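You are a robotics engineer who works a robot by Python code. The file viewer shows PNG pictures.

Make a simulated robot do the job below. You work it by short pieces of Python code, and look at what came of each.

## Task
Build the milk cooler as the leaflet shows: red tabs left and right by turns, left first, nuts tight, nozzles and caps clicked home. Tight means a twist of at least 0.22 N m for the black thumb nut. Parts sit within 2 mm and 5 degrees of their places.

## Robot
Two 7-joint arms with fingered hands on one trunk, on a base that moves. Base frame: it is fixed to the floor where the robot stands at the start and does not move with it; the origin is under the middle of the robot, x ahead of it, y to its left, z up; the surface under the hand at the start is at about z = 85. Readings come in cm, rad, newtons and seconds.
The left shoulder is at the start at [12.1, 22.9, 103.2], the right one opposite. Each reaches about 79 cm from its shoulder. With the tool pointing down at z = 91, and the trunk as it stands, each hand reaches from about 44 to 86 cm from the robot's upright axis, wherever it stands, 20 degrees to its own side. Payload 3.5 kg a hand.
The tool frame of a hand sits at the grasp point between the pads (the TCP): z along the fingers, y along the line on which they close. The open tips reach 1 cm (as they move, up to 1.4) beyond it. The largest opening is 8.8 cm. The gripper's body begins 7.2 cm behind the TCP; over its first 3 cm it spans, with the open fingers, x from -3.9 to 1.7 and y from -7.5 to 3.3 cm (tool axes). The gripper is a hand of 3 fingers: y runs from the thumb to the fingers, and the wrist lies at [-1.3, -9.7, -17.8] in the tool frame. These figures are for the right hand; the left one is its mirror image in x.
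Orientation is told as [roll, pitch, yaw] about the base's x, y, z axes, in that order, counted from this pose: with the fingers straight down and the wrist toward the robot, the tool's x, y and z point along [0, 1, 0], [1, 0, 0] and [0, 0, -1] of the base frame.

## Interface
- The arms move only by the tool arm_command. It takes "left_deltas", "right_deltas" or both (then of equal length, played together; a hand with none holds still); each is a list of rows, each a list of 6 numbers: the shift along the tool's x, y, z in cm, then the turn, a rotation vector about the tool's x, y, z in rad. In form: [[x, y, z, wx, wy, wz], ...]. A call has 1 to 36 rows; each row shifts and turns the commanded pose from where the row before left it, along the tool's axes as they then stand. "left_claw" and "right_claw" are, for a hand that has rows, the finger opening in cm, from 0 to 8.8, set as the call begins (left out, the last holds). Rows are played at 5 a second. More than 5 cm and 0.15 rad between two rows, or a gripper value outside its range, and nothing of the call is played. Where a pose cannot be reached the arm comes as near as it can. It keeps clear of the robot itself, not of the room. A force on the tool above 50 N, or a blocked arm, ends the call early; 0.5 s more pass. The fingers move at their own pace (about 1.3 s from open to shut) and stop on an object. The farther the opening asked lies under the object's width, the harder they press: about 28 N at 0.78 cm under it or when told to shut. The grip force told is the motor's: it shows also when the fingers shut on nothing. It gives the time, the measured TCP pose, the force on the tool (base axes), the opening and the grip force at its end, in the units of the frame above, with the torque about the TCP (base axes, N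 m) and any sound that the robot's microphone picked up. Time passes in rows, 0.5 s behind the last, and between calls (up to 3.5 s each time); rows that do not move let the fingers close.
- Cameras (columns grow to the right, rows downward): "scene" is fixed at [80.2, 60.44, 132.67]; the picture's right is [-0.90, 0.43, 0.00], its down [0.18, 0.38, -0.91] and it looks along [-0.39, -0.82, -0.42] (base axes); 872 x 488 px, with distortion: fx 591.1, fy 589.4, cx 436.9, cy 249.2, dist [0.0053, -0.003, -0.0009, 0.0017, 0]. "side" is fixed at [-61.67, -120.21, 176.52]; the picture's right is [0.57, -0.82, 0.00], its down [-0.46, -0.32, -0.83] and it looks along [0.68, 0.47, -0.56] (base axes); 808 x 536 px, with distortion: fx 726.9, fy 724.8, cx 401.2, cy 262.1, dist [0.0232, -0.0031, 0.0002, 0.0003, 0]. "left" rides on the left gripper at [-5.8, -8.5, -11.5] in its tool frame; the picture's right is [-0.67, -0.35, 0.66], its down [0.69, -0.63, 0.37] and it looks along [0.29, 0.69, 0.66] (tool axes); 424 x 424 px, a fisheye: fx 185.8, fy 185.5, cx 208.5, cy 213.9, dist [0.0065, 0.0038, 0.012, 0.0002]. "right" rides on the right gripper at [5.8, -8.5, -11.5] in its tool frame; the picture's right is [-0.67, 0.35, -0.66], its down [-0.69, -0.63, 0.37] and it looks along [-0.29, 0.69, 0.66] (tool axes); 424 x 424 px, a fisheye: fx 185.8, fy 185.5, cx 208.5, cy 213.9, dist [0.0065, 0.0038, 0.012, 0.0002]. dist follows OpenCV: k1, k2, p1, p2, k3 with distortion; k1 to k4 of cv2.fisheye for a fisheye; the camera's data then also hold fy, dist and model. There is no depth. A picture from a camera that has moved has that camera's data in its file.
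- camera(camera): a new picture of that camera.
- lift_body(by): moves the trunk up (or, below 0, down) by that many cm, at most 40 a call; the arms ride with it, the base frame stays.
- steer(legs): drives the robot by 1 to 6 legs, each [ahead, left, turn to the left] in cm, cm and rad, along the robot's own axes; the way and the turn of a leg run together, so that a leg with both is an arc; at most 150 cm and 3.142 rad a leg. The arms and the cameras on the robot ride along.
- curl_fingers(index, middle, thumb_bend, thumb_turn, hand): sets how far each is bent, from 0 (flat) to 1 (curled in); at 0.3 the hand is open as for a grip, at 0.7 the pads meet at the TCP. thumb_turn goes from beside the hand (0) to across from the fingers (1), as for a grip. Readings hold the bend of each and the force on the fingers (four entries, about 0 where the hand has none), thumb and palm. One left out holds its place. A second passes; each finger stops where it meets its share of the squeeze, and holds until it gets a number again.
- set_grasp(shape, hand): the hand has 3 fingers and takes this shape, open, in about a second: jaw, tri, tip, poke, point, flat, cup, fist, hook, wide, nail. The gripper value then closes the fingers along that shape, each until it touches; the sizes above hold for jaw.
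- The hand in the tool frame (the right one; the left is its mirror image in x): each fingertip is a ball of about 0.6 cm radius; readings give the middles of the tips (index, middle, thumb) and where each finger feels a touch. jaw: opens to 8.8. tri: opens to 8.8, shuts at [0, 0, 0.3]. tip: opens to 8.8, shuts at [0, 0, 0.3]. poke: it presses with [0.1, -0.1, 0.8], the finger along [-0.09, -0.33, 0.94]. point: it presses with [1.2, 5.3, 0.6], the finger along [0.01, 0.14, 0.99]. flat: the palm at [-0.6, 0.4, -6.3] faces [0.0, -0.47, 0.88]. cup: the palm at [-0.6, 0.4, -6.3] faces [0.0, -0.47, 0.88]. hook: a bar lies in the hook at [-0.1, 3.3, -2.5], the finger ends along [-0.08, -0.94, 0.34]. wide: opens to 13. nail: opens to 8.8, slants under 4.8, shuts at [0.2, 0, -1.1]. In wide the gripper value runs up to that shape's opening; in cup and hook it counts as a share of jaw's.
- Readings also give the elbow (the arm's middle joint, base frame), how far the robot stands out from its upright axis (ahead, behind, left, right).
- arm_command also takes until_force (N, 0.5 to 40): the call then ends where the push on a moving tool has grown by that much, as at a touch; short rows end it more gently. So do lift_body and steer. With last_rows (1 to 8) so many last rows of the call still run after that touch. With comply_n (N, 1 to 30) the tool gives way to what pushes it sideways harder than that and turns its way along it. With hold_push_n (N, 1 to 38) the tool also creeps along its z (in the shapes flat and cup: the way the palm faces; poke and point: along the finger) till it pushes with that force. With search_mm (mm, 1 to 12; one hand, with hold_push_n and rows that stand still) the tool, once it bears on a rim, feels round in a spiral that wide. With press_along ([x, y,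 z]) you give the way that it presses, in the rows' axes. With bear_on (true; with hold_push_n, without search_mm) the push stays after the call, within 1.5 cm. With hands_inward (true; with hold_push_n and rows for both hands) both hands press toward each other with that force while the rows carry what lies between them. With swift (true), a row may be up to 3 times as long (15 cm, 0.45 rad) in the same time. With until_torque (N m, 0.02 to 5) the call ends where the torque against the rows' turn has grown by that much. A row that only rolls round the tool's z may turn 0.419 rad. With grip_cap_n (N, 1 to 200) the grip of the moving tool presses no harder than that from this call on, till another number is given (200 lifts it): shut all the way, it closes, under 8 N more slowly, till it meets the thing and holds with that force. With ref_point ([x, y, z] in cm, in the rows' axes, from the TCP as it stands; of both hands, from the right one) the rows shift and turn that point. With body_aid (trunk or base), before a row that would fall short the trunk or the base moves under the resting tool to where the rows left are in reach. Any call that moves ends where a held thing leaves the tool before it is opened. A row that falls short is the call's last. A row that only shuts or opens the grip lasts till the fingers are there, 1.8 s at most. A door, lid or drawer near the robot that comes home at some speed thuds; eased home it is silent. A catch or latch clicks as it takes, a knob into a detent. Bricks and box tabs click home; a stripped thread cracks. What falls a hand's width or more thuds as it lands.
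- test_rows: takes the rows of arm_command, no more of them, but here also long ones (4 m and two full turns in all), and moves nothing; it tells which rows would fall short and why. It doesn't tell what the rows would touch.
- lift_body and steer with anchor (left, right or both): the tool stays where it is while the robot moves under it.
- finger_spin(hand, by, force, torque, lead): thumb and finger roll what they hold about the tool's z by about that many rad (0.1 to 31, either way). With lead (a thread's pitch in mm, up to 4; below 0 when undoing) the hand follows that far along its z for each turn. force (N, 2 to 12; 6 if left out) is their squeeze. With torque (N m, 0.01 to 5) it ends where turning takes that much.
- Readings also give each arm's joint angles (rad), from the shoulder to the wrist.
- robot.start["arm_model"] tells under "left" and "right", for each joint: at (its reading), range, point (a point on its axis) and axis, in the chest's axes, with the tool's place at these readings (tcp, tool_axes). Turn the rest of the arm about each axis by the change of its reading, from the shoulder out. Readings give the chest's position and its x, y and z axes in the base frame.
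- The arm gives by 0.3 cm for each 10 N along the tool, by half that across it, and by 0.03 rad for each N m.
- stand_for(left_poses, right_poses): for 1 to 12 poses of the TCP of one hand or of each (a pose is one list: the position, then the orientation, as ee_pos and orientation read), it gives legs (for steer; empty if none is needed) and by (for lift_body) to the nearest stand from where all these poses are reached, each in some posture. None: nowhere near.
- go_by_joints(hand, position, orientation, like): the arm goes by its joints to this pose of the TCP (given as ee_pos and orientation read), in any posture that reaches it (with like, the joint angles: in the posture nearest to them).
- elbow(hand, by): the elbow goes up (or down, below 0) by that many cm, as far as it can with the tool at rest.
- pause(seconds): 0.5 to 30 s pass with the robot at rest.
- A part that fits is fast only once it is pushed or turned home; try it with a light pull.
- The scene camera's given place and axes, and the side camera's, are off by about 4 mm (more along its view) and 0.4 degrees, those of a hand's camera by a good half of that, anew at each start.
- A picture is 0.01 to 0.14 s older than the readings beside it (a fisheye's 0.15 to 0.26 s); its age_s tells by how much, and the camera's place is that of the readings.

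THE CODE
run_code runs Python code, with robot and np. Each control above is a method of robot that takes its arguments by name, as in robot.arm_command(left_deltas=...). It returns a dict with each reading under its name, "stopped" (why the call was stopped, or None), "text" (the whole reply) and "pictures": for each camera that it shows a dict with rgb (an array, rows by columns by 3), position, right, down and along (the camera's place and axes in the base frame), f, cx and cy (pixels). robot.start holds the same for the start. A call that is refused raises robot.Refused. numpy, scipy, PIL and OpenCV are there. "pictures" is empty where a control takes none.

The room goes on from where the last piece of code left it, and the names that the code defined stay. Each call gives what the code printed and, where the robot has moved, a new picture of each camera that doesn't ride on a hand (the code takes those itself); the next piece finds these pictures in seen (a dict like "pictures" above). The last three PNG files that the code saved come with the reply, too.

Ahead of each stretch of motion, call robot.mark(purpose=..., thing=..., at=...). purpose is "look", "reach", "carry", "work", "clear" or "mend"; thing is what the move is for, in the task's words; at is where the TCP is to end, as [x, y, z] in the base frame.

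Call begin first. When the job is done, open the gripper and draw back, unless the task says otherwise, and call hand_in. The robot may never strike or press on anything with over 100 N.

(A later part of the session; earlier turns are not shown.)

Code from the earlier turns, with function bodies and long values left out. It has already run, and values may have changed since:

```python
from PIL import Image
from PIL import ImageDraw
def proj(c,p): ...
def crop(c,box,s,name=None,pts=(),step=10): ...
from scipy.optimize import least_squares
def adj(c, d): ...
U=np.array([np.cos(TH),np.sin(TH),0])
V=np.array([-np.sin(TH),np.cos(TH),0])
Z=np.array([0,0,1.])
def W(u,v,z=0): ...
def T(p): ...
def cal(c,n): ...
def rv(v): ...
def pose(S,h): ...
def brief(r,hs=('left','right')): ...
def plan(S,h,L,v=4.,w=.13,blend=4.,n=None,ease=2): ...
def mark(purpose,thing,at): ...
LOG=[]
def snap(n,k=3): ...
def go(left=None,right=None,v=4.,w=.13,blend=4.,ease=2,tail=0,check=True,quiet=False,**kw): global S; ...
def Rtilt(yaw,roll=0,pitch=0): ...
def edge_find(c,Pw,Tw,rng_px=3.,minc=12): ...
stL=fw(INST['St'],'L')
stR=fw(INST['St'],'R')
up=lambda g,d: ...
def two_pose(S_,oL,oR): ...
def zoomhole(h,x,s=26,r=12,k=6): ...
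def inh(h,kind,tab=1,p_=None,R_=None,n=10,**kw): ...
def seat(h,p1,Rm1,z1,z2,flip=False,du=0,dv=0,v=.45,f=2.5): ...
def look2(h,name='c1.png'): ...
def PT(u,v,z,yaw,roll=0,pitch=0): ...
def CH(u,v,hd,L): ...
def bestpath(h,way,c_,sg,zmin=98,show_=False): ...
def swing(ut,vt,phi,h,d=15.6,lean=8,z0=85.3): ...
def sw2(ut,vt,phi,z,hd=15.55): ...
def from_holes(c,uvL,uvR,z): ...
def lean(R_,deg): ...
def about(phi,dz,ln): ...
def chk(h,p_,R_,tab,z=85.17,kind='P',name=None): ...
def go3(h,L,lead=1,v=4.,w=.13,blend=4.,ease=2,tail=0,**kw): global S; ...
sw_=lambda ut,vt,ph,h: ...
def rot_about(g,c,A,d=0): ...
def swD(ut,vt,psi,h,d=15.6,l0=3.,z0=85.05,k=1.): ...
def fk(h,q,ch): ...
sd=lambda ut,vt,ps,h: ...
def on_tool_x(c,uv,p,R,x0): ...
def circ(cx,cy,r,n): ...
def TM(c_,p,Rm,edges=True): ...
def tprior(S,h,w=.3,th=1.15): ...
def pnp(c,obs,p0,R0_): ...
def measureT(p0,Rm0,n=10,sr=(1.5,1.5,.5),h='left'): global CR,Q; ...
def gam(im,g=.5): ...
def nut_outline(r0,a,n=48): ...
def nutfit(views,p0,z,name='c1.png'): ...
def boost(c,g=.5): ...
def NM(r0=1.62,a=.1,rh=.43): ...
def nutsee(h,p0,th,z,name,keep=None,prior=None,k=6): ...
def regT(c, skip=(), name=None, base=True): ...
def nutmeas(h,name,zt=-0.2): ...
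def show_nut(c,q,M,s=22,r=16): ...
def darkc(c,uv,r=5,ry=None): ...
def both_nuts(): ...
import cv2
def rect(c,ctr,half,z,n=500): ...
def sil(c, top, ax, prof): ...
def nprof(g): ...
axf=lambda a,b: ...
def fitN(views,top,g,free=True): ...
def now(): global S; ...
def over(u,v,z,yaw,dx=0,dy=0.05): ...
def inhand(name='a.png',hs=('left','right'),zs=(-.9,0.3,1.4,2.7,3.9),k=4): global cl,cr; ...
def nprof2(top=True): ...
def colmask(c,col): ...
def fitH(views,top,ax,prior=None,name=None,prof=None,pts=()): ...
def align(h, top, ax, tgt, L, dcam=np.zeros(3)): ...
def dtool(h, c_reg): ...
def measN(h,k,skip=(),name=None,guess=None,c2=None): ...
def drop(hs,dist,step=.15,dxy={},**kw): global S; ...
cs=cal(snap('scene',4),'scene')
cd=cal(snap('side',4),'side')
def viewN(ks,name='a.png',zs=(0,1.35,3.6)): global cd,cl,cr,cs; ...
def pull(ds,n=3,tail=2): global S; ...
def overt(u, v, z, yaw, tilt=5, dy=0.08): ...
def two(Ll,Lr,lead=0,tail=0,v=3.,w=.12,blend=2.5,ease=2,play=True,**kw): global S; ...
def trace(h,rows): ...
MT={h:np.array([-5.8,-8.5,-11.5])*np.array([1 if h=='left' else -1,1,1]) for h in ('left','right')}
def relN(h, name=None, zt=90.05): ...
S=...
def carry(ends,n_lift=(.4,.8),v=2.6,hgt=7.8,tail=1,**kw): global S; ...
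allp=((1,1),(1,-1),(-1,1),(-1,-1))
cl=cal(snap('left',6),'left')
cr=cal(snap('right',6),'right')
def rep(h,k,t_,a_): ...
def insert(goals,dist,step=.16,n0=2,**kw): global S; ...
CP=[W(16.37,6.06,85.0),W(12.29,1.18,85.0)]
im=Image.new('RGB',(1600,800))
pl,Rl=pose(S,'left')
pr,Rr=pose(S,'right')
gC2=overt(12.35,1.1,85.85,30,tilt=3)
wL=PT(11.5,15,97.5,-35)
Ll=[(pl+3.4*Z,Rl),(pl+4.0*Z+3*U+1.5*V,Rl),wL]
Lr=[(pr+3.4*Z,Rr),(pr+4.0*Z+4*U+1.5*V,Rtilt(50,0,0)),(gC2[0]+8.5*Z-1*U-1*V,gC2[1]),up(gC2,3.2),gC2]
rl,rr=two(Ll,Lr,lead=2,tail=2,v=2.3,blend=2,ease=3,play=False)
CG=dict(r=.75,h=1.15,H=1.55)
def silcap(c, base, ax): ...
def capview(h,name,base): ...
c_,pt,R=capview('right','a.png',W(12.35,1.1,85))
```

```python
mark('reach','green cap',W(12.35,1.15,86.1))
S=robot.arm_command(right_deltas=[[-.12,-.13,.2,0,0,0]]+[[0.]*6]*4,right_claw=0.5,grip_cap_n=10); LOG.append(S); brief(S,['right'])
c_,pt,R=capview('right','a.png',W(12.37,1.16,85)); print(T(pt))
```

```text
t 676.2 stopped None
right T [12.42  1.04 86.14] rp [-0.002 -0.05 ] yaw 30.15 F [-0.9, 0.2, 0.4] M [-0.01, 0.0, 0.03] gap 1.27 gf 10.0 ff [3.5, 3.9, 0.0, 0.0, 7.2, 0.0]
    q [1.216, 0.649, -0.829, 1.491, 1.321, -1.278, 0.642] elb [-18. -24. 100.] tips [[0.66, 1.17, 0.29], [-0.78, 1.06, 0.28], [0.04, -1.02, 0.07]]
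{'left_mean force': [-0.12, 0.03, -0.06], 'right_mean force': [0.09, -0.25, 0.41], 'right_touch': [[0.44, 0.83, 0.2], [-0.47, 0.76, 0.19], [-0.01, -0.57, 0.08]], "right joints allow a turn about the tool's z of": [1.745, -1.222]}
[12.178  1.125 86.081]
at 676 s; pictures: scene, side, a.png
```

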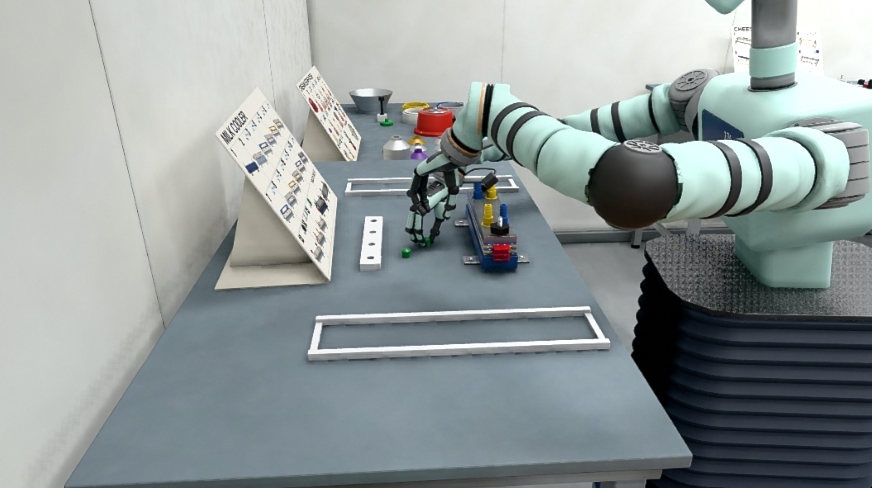

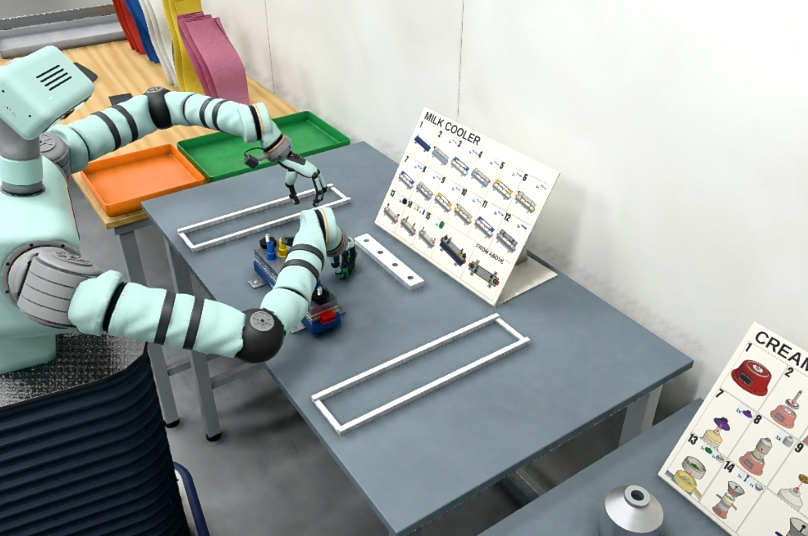

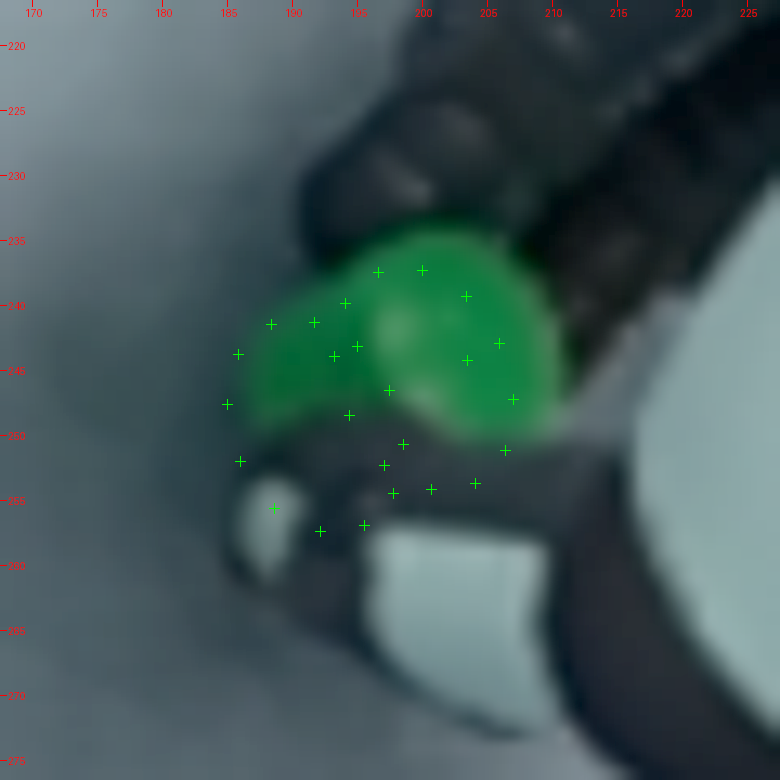

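```python
pl,Rl=pose(S,'left'); pr,Rr=pose(S,'right')
def overc(u,v,zb,yaw,tilt=3,dy=.16,dz=1.1):
    R=Rtilt(yaw,0,0)@rv(np.array([-np.radians(tilt),0,0])); return W(u,v,zb+dz-.3)-R@np.array([0,dy,.3]),R
sR=T(stR); sL=T(stL)
hR=overc(sR[0],sR[1],95.35,22); gC1=overc(16.45,6.03,85.0,-30,dy=.1)
Lr=[(pr+4*Z,Rr),(pr+11.3*Z-1.5*U-2*V,Rr),(hR[0]+1.8*Z+3.5*U+.5*V,hR[1]),up(hR,1.),hR]
Ll=[(gC1[0]+9.5*Z+2.5*V-1*U,gC1[1]),up(gC1,3.5),gC1]
rl,rr=two(Ll,Lr,lead=0,tail=2,v=2.4,blend=2,ease=3,play=False)
print(np.c_[trace('left',rl),trace('right',rr)])
```

```text
NOT MOVED every row is in reach
left fingertips at the last pose, as now bent (base frame): [[44.0, -34.7, 86.0], [45.1, -33.8, 86.0], [42.0, -31.0, 85.9]]
right fingertips at the last pose, as now bent (base frame): [[22.5, -42.7, 96.1], [22.6, -44.1, 96.1], [20.4, -43.4, 96.1]]
[[ 11.8  14.7  97.3  12.4   1.   86.7]
 [ 12.1  14.1  97.1  12.4   1.   87.9]
 [ 12.6  13.2  96.9  12.4   1.   89.6]
 [ 13.4  12.   96.5  12.1   0.6  91.9]
 [ 14.1  10.8  96.2  11.6  -0.1  94.1]
 [ 14.8   9.6  95.8  11.1  -0.7  96.3]
 [ 15.3   8.5  95.   10.   -2.2  97.5]
 [ 15.7   7.8  93.7   8.6  -4.1  97.7]
 [ 15.9   7.3  92.4   7.2  -6.   97.8]
 [ 16.1   6.7  91.1   5.8  -7.9  98. ]
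 [ 16.3   6.3  89.7   4.4  -9.7  98.1]
 [ 16.3   6.1  88.3   2.6 -11.1  98. ]
 [ 16.3   6.1  87.2   0.9 -11.5  97.6]
 [ 16.3   6.1  86.5  -0.  -11.6  97. ]
 [ 16.3   6.1  86.1  -0.1 -11.6  96.4]
 [ 16.3   6.1  86.1  -0.1 -11.6  96.4]
 [ 16.3   6.1  86.1  -0.1 -11.6  96.4]]
at 676 s; pictures: scene, side
```

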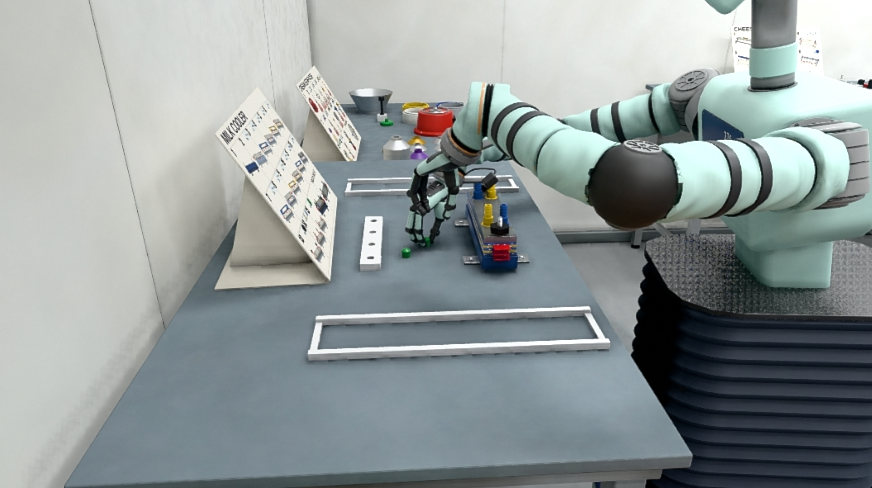

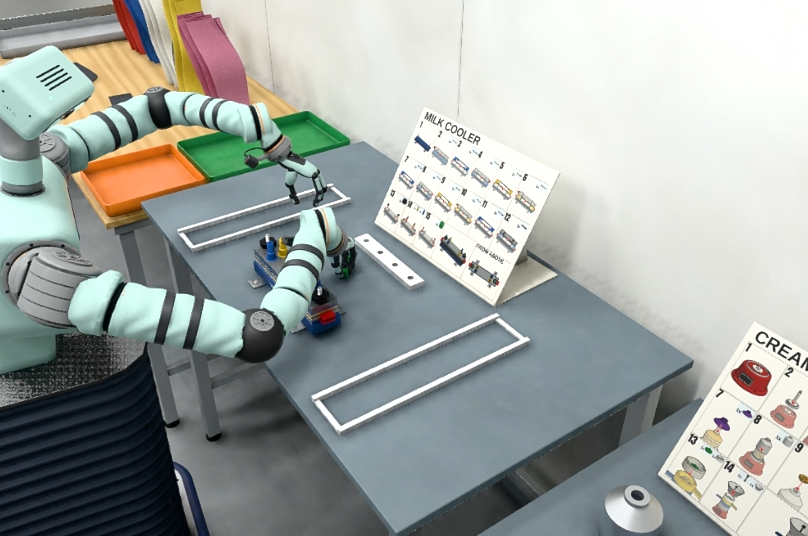

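```python
n=len(rr)-2
rl=[[0.]*6]*3+plan(S,'left',Ll,2.4,.12,2,n-3,3)+[[0.]*6]*2
print(np.abs(np.array(rl)[:,:3]).max(),robot.test_rows(left_deltas=rl,right_deltas=rr)['text'][:40])
mark('carry','green cap',hR[0])
S=robot.arm_command(left_deltas=rl,right_deltas=rr); LOG.append(S); brief(S)
c_,pt,R=capview('left','a.png',W(16.45,6.03,85)); print(T(pt))
viewN([stR],name='b.png',zs=(-1.68,0,.7,2.25))
```

```text
1.8887315371416291 every row is in reach
left fingertips at
t 680.3 stopped None
left T [16.37  6.13 86.25] rp [ 0.008 -0.053] yaw -30.07 F [-0.2, 0.2, -0.2] M [-0.02, 0.03, 0.01] gap 2.84 gf 0.0 ff [0.0, 0.0, 0.0, 0.0, 0.0, 0.0]
    q [1.52, 0.557, -1.227, 1.295, 1.234, -1.157, 1.131] elb [ -7.  38. 106.] tips [[-0.69, 1.99, 0.31], [0.67, 2.0, 0.28], [0.01, -2.09, 0.23]]
right T [ -0.28 -11.75  96.4 ] rp [ 0.004 -0.055] yaw 21.9 F [-0.6, 0.9, -0.7] M [-0.02, -0.03, -0.01] gap 1.16 gf 9.8 ff [3.9, 3.5, 0.1, 0.0, 7.4, 0.0]
    q [1.049, 1.257, -0.585, 2.108, 1.634, -1.428, 0.935] elb [-30. -37. 107.] tips [[0.69, 0.96, 0.25], [-0.73, 1.03, 0.27], [0.04, -1.02, 0.07]]
{'left_mean force': [0.14, -0.15, -0.09], 'right_mean force': [-0.27, -0.08, -0.06], 'right_touch': [[0.49, 0.87, 0.25], [-0.66, 0.85, 0.27], [0.0, -0.5, 0.11]], "left joints allow a turn about the tool's z of": [1.222, -1.396], "right joints allow a turn about the tool's z of": [1.396, -1.745]}
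[16.407  6.181 86.113]
at 680 s; pictures: scene, side, a.png, b.png
```

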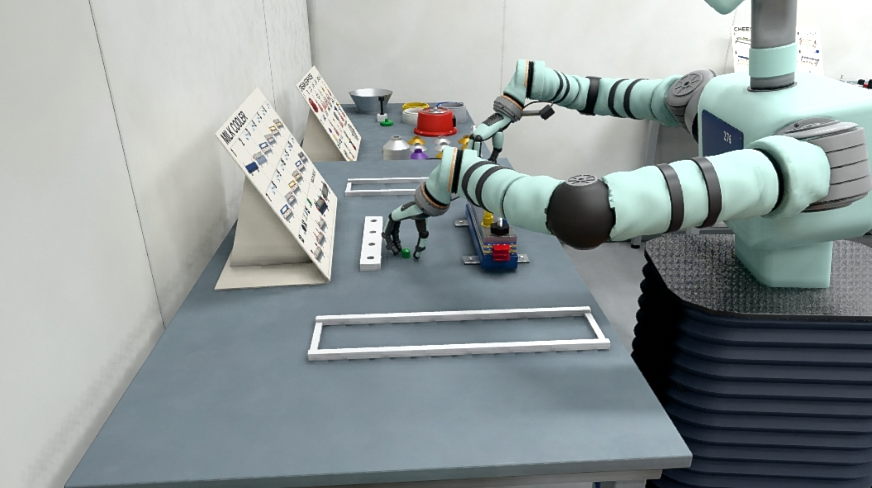

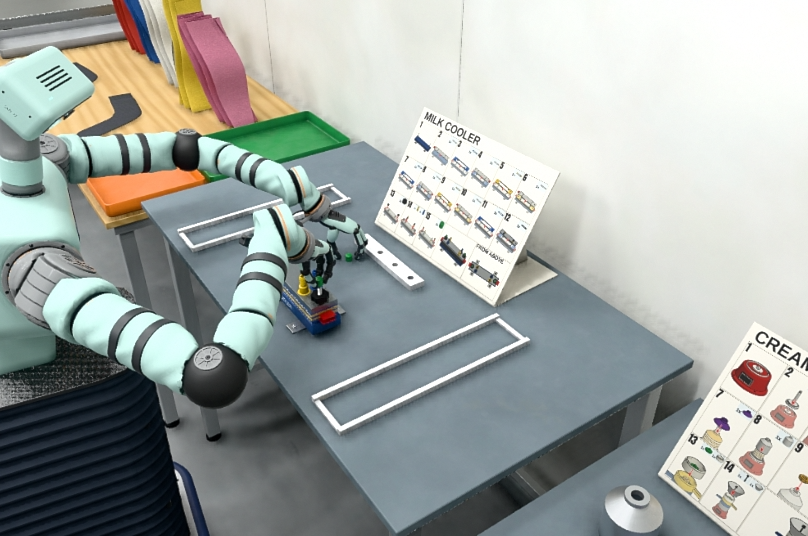

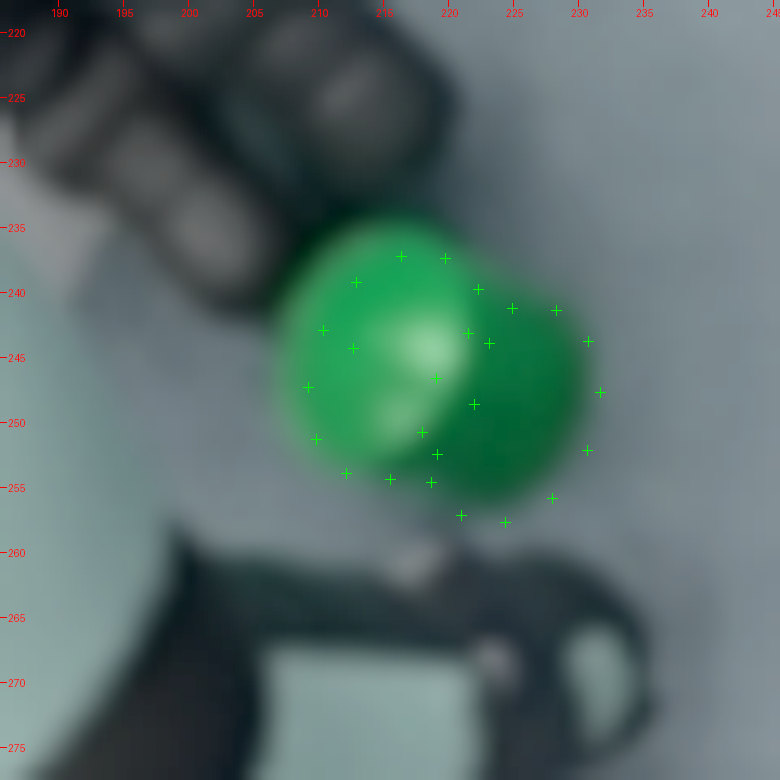

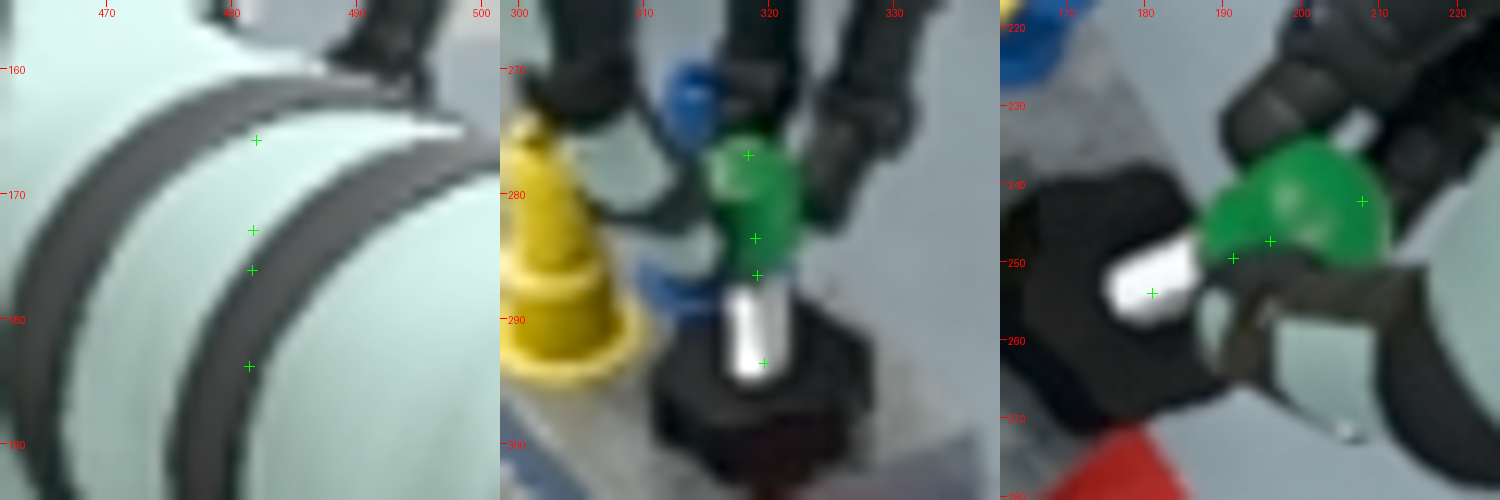

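```python
mark('reach','green cap',W(16.55,6.0,86.1))
S=robot.arm_command(left_deltas=[[-.05,.22,.04,0,0,0]]+[[0.]*6]*4,left_claw=0.5,grip_cap_n=10); LOG.append(S); brief(S,['left'])
tch=S.get('left_touch')
if tch and all(t is not None for t in tch):
    pl,Rl=pose(S,'left'); hL=overc(sL[0],sL[1],95.35,-22)
    mark('carry','green cap',hL[0])
    go(left=[(pl+4*Z,Rl),(pl+11.3*Z-3*U+1.5*V,Rl),(hL[0]+1.8*Z+3.5*U,hL[1]),up(hL,1.),hL],v=2.4,blend=2,ease=3,tail=2)
viewN([stL,stR],name='b.png',zs=(-1.68,0,.7,2.25))
```

```text
t 681.8 stopped None
left T [16.5   5.93 86.21] rp [ 0.008 -0.053] yaw -30.07 F [0.5, -0.1, 0.6] M [0.0, -0.01, -0.01] gap 1.05 gf 7.1 ff [3.0, 1.6, 0.0, 0.0, 4.6, 0.0]
    q [1.52, 0.55, -1.227, 1.283, 1.234, -1.154, 1.126] elb [ -6.  38. 106.] tips [[-0.81, 1.09, 0.27], [0.7, 0.89, 0.33], [0.04, -1.03, 0.15]]
{'left_mean force': [0.18, 0.06, 0.3], 'left_touch': [[-0.51, 0.84, 0.3], [0.54, 0.58, 0.26], [0.01, -0.74, 0.21]], 'right_mean force': [-0.1, -0.13, -0.24], 'right_touch': [[0.55, 0.76, 0.17], [-0.6, 0.8, 0.18], [-0.01, -0.51, 0.11]], "left joints allow a turn about the tool's z of": [1.222, -1.396]}
rows 15
t 685.3 stopped None
left T [-0.09 11.64 96.44] rp [-0.007 -0.05 ] yaw -21.87 F [0.5, -0.4, 0.3] M [0.0, 0.01, 0.02] gap 0.9 gf 9.9 ff [6.2, 3.2, 0.0, 0.0, 8.2, 0.1]
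    q [1.723, 0.895, -1.272, 2.147, 1.504, -1.689, 1.97] elb [ -7.  46. 115.] tips [[-0.81, 1.09, 0.27], [0.7, 0.81, 0.28], [-0.05, -1.04, 0.29]]
{'left_mean force': [0.04, 0.09, -0.16], 'left_touch': [[-0.66, 0.82, 0.28], [0.53, 0.56, 0.18], [-0.03, -0.64, 0.17]], 'right_mean force': [0.26, 0.16, -0.04], 'right_touch': [[0.4, 0.85, 0.21], [-0.51, 0.77, 0.27], [0.02, -0.55, 0.1]], "left joints allow a turn about the tool's z of": [2.443, -1.571]}
at 685 s; pictures: scene, side, b.png
```

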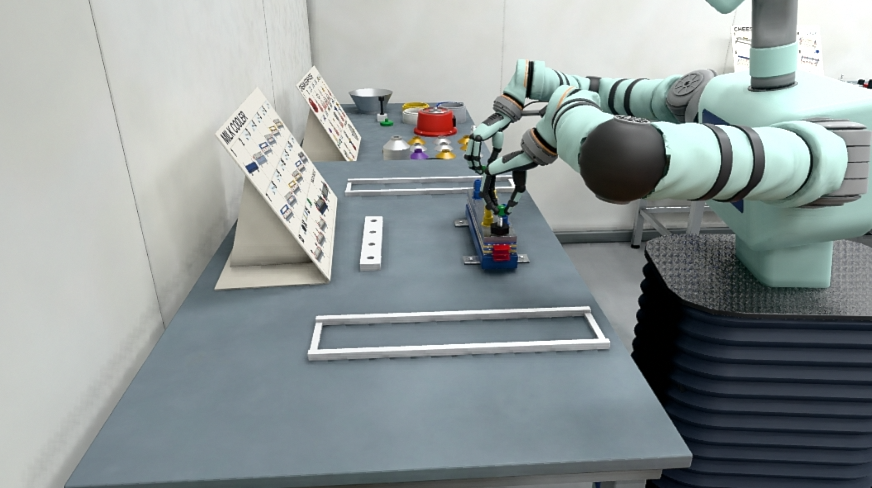

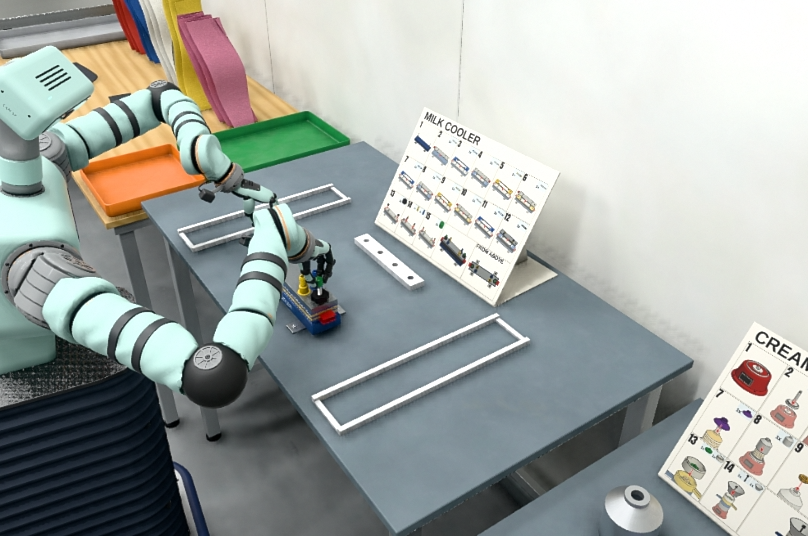

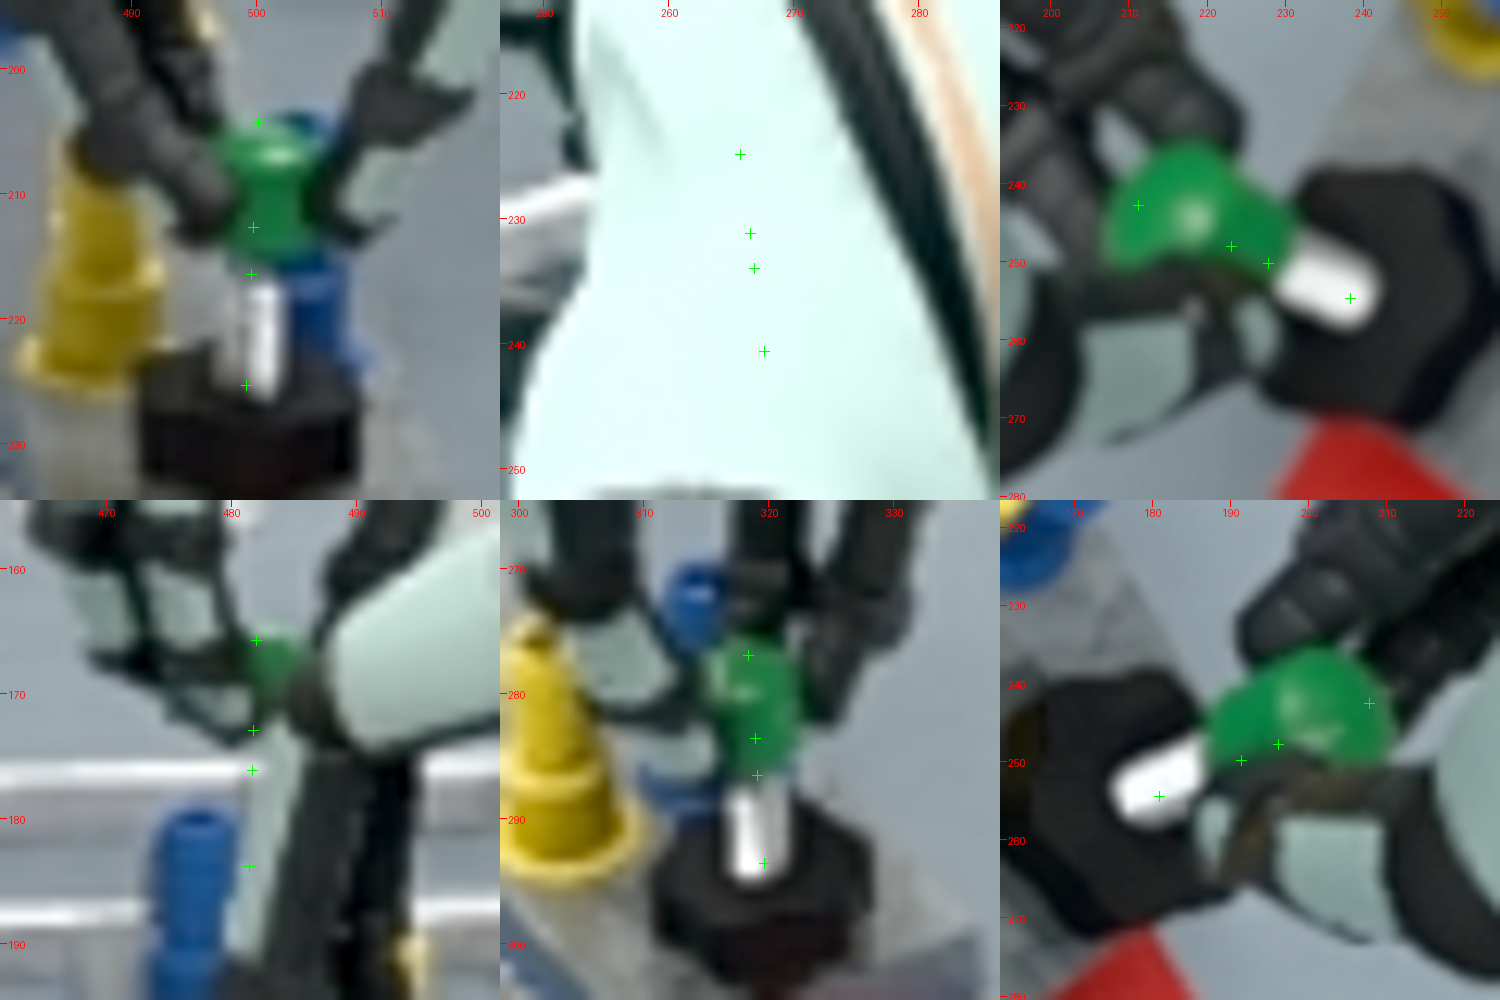

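```python
cs=cal(snap('scene',8),'scene'); cd=cal(snap('side',8),'side'); cl=cal(snap('left',6),'left'); cr=cal(snap('right',6),'right')
cl_=regT(cl,skip=allp); cr_=regT(cr,skip=allp)
def onstud(c,st,z0=.5,zn=1.68,base=True):
    # turn the camera a hair so that the stud's visible part lies where it is known to be
    d=np.zeros(6)
    for it in range(4):
        P,Tn=sil(adj(c,d),st,Z,[(.385,z0,zn,0,1 if base else 0,8)]); e,n,ok,b=edge_find(adj(c,d),P,Tn,2 if it<2 else 1.2,10)
        f=lambda x:np.r_[(((proj(adj(c,np.r_[0,0,0,x,0]),P)-e)*n).sum(1))[ok]/.3,x*c['f']/1.5]
        d[3:5]=least_squares(f,d[3:5],loss='soft_l1',x_scale=.003).x
    print('stud shift px',(proj(adj(c,d),st)-proj(c,st)).round(2),ok.sum()); return adj(c,d)
cl2=onstud(cl_,stL); cr2=onstud(cr_,stR); cs2=onstud(cs,stL,z0=.3,base=False); cd2=onstud(cd,stR,z0=.5,base=False)
def fitC(views,st,name,pri=None):
    r,h=.78,1.27
    x=np.r_[st+.6*Z,0,0]
    def model(c,y):
        a=axf(*y[3:]); return sil(c,y[:3]+h*a,a,[(r,0,h,1 if c['model']=='fisheye' else 0,1,6)])
    def green(c,e,n):
        g=colmask(c,'g').astype(np.float32); f=lambda q:cv2.remap(g,q[:,:1].astype(np.float32),q[:,1:].astype(np.float32),cv2.INTER_LINEAR)[:,0]
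        return np.abs(f(e+1.3*n)-f(e-1.3*n))>12
    for it in range(7):
        obs=[]
        for c in views:
            e,n,ok,b=edge_find(c,*model(c,x),2.5 if it<2 else 1.2,6); obs.append((e,n,ok&green(c,e,n)))
        def res(y):
            out=[(((proj(c,model(c,y)[0])-e)*n).sum(1))[ok]/.4 for c,(e,n,ok) in zip(views,obs)]
            return np.r_[np.concatenate(out),y[3:]/.08]
        x=least_squares(res,x,loss='cauchy',x_scale=.1).x
    im=Image.new('RGB',(750*len(views),750))
    for i,(c,(e,n,ok)) in enumerate(zip(views,obs)):
        uv=np.r_[proj(c,model(c,x)[0]),proj(c,sil(c,st,Z,[(.385,0,1.68,0,1,8)])[0])]; m=((uv.min(0)+uv.max(0))/2).round().astype(int); rr_=int((uv.max(0)-uv.min(0)).max()/2+7); s=750/(2*rr_); box=(m[0]-rr_,m[1]-rr_,m[0]+rr_,m[1]+rr_)
        I=gam(crop(c,box,s,None,step=5),.7); D_=ImageDraw.Draw(I)
        for q,col in ((uv,(255,255,0)),(e[ok],(255,0,0))):
            for w in q: w=(w-box[:2]+.5)*s; D_.ellipse([w[0]-2,w[1]-2,w[0]+2,w[1]+2],fill=col)
        im.paste(I,(750*i,0))
    im.save(name); a=axf(*x[3:])
    print('cap bottom - stud tip',(T(x[:3])-T(st)).round(2),'tilt',np.degrees([a@U,a@V]).round(1)); return x[:3],a
bL,aL=fitC([cl2,cs2],stL,'a.png'); bR,aR=fitC([cr2,cd2],stR,'b.png')
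for h,c_,b_,a_ in (('left',cl_,bL,aL),('right',cr_,bR,aR)):
    p,R=pose(S,h); p=p+dtool(h,c_); print(h,'bottom in tool',(R.T@(b_-p)).round(2),'mid',(R.T@(b_+.85*a_-p)).round(2),'axis',(R.T@a_).round(3))
```

```text
camera shift u,v,z -0.158 0.156 -0.07 rot mrad [ 0.6 -1.5 -0.8] 128
camera shift u,v,z 0.045 0.059 -0.039 rot mrad [-2.   8.2 -6.8] 129
stud shift px [0.06 1.18] 27
stud shift px [-0.48 -0.18] 23
stud shift px [0.06 0.1 ] 16
stud shift px [-0.12  0.12] 16
cap bottom - stud tip [0.2  0.16 0.25] tilt [-0.7 -4.5]
cap bottom - stud tip [ 0.14 -0.03  0.72] tilt [-12.    0.9]
left bottom in tool [0.   0.38 1.24] mid [-0.07  0.43  0.4 ] axis [-0.084  0.069 -0.994]
right bottom in tool [-0.28  0.55  1.01] mid [-0.2   0.44  0.17] axis [ 0.097 -0.134 -0.986]
at 685 s; pictures: a.png, b.png
```

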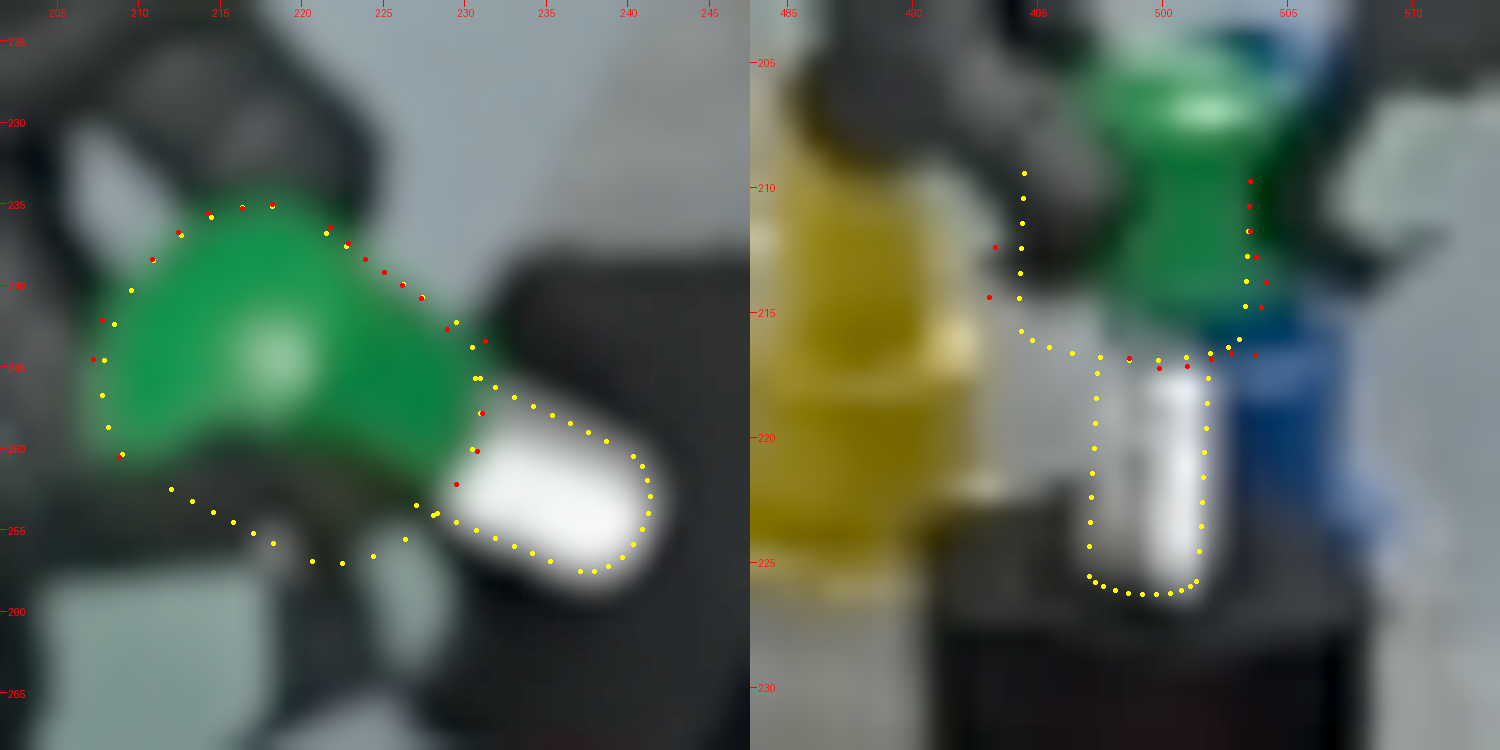

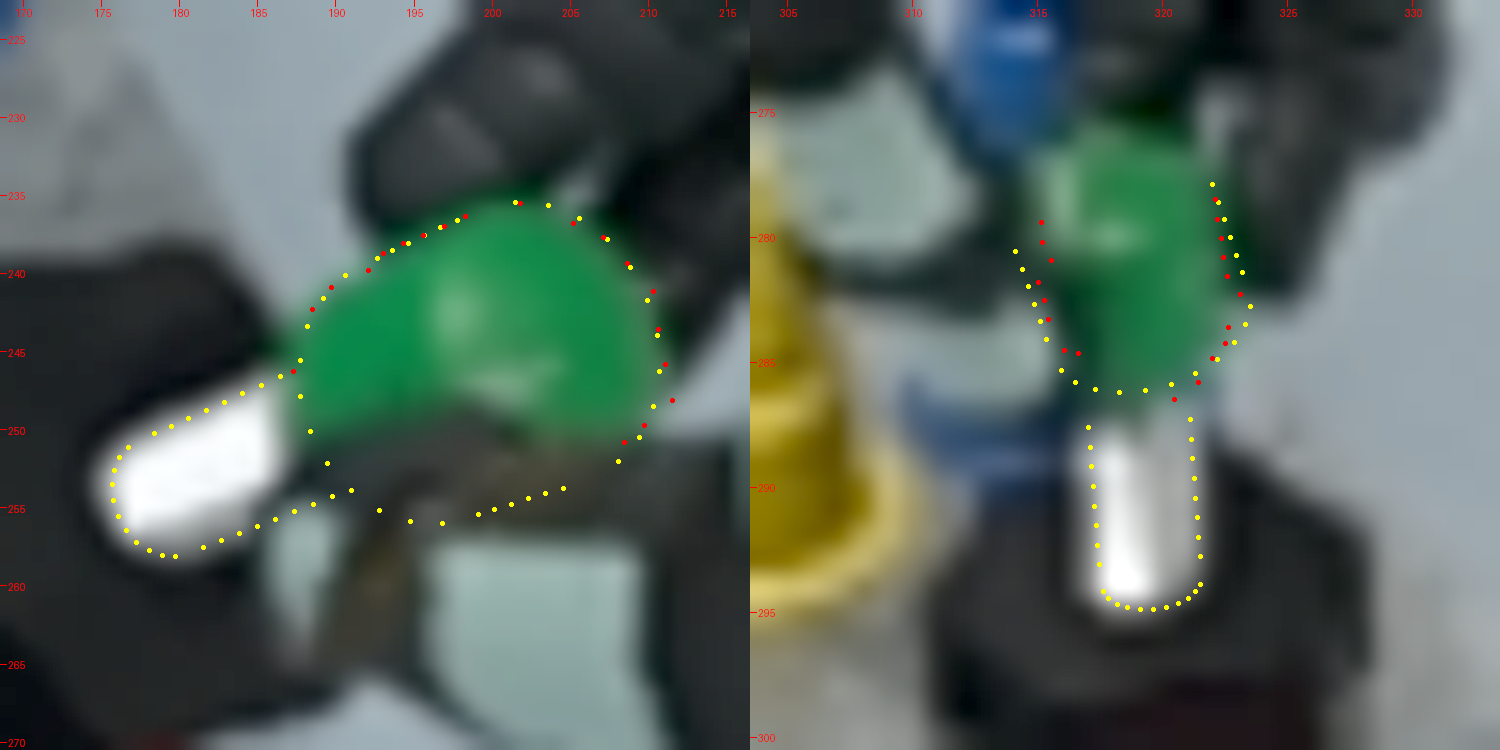

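```python
def circ3(t):
    t=np.array(t)[:,:2]; A=2*(t[1:]-t[0]); b=(t[1:]**2).sum(1)-(t[0]**2).sum(); c=np.linalg.solve(A,b); return c,np.linalg.norm(t[0]-c)
TC={}
for h in ('left','right'):
    ts=[s[h+'_touch'] for s in LOG[-3:] if s.get(h+'_touch') and all(t is not None for t in s[h+'_touch'])]
    TC[h]=circ3(np.mean(ts,0)); print(h,len(ts),TC[h][0].round(2),round(TC[h][1],2))
def fitC2(h,c,creg,cf,st,sh,bf,name):
    r,hh=.78,1.27; p,R=pose(S,h); p=p+dtool(h,creg); x=np.r_[st+.6*Z,0,0]
    mid=p+R@np.r_[TC[h][0],.25]
    def model(c,y):
        a=axf(*y[3:]); return sil(c,y[:3]+hh*a,a,[(r,0,hh,1,1,6)])
    g=colmask(c,'g').astype(np.float32); f=lambda q:cv2.remap(g,q[:,:1].astype(np.float32),q[:,1:].astype(np.float32),cv2.INTER_LINEAR)[:,0]
    cg=dict(c); cg['rgb']=np.repeat(np.clip(g*2.5,0,255)[...,None],3,2).astype(np.uint8)
    for it in range(7):
        e,n,ok,b=edge_find(cg,*model(c,x),2.5 if it<2 else 1.2,6); ok&=(e[:,1]<250)
        def res(y):
            a=axf(*y[3:]); s_=(mid-y[:3])@a; off=y[:3]+s_*a-mid; w=cf['position']-y[:3]; w-=(w@a)*a; w/=np.linalg.norm(w)
            return np.r_[(((proj(c,model(c,y)[0])-e)*n).sum(1))[ok]/.8,y[3:]/.1,off@R[:,:2]/.1,(s_-.88)/.1,(proj(cf,y[:3]+hh*a)-sh)/np.array([.35,.6]),(proj(cf,y[:3]+r*w)-bf)/np.array([.6,.4])]
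        x=least_squares(res,x,x_scale=.1).x
    im=Image.new('RGB',(1500,750))
    for i,c_ in enumerate((c,cf)):
        uv=np.r_[proj(c_,model(c_,x)[0]),proj(c_,sil(c_,st,Z,[(.385,0,1.68,0,1,8)])[0])]; m=((uv.min(0)+uv.max(0))/2).round().astype(int); rr_=int((uv.max(0)-uv.min(0)).max()/2+7); s=750/(2*rr_); box=(m[0]-rr_,m[1]-rr_,m[0]+rr_,m[1]+rr_)
        I=gam(crop(c_,box,s,None,step=5),.7); D_=ImageDraw.Draw(I)
        for q,col in ((uv,(255,255,0)),(e[ok] if i==0 else [],(255,0,0))):
            for w in q: w=(w-box[:2]+.5)*s; D_.ellipse([w[0]-2,w[1]-2,w[0]+2,w[1]+2],fill=col)
        im.paste(I,(750*i,0))
    im.save(name); a=axf(*x[3:])
    print(h,'cap bottom - stud tip',(T(x[:3])-T(st)).round(2),'tilt',np.degrees([a@U,a@V]).round(1),'by touch',(T(mid)-T(st)).round(2),'resid',res(x)[-7:].round(1)); return x[:3],a
bL,aL=fitC2('left',cl2,cl_,cs2,stL,(501.0,207.2),(500.8,215.5),'a.png'); bR,aR=fitC2('right',cr2,cr_,cd2,stR,(318.9,279.0),(319.4,287.2),'b.png')
```

```text
left 2 [-0.16  0.12] 0.83
right 3 [-0.04  0.25] 0.78
left cap bottom - stud tip [-0.07  0.16  0.52] tilt [-1.2 -5.1] by touch [-0.14  0.13  1.22] resid [-0.1  0.6 -1.7 -0.8 -0.2 -0.8 -0.4]
right cap bottom - stud tip [ 0.04 -0.05  0.6 ] tilt [-1.4  0.8] by touch [-0.26  0.06  1.46] resid [-1.9  2.2 -0.  -1.  -0.4  0.  -1.7]
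at 685 s; pictures: a.png, b.png
```

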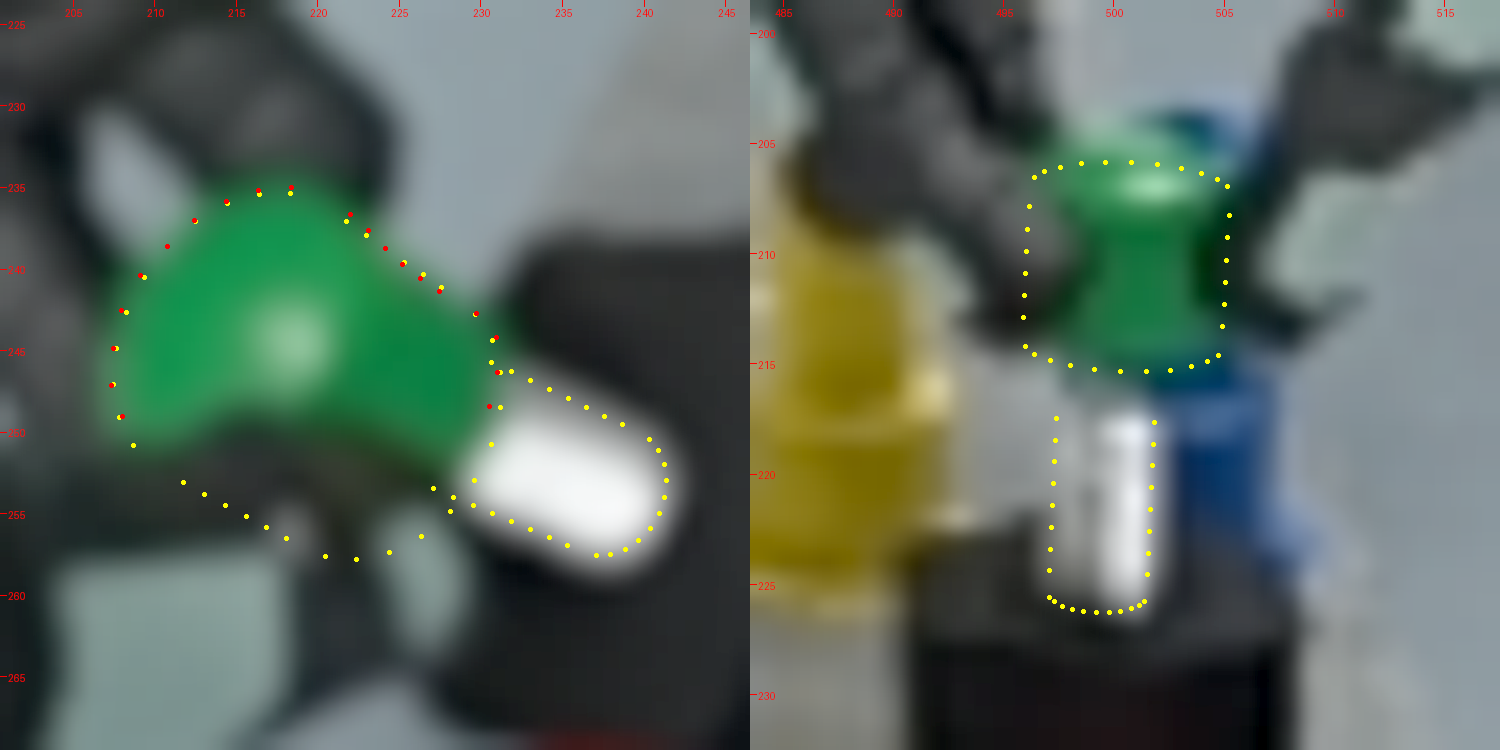

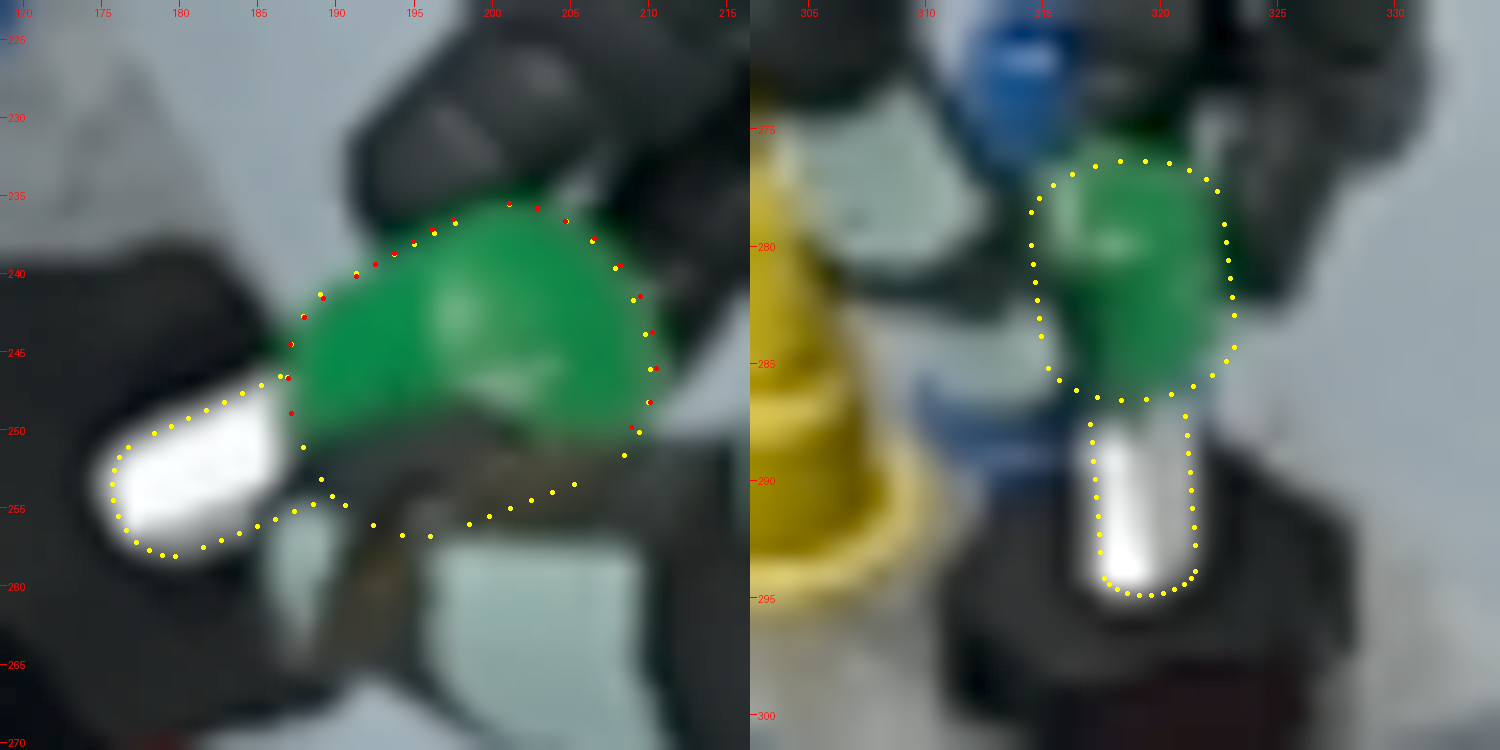

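```python
gl_=align('left',stL+(-.09*U+.15*V+.52*Z),axf(-.015,-.065),stL+.25*Z,0,dtool('left',cl_))
gr_=align('right',stR+(-.05*U-.02*V+.6*Z),axf(-.02,.01),stR+.3*Z,0,dtool('right',cr_))
print(T(gl_[0])-T(S['left_ee_pos']),T(gr_[0])-T(S['right_ee_pos']))
mark('work','green caps',gl_[0]-1.2*Z)
insert({'left':gl_,'right':gr_},1.5,step=.125,until_force=3.5)
viewN([stL,stR],name='b.png',zs=(-1.68,-1,0,1))
```

```text
[ 0.104 -0.089 -0.282] [ 0.072  0.009 -0.291]
t 688.7 stopped stopped in row 14 (left hand): the force on the tool changed by as much as was asked; the commanded pose now lies on the row's line, as far along as the tool got
left T [-0.   11.5  95.04] rp [-0.065 -0.064] yaw -21.64 F [0.8, -1.5, 1.3] M [-0.05, -0.01, -0.02] gap 0.81 gf 9.9 ff [7.7, 4.3, 0.1, 0.1, 8.6, 0.0]
    q [1.651, 0.911, -1.258, 2.164, 1.41, -1.623, 1.965] elb [ -7.  47. 113.] tips [[-0.81, 1.09, 0.27], [0.74, 0.82, 0.26], [-0.09, -1.06, 0.19]]
right T [ -0.38 -11.72  94.66] rp [ 0.019 -0.047] yaw 21.84 F [-0.9, 0.6, -0.2] M [-0.03, 0.02, -0.03] gap 1.2 gf 8.0 ff [4.1, 3.0, 0.0, 0.1, 5.8, 0.0]
    q [1.018, 1.239, -0.595, 2.091, 1.609, -1.401, 0.915] elb [-30. -36. 106.] tips [[0.7, 0.91, 0.25], [-0.74, 1.08, 0.28], [-0.02, -1.02, 0.17]]
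{'left_touch': [[-0.63, 0.77, 0.38], [0.43, 0.62, 0.36], [-0.1, -0.63, 0.29]], 'right_touch': [[0.52, 0.78, 0.19], [-0.49, 0.83, 0.23], [0.09, -0.71, 0.11]], "left joints allow a turn about the tool's z of": [2.443, -1.745], "right joints allow a turn about the tool's z of": [1.396, -1.745], 'stopped in row 14 (left hand)': "the force on the tool changed by as much as was asked; the commanded pose now lies on the row's line, as far along as the tool got"}
at 689 s; pictures: scene, side, b.png
```

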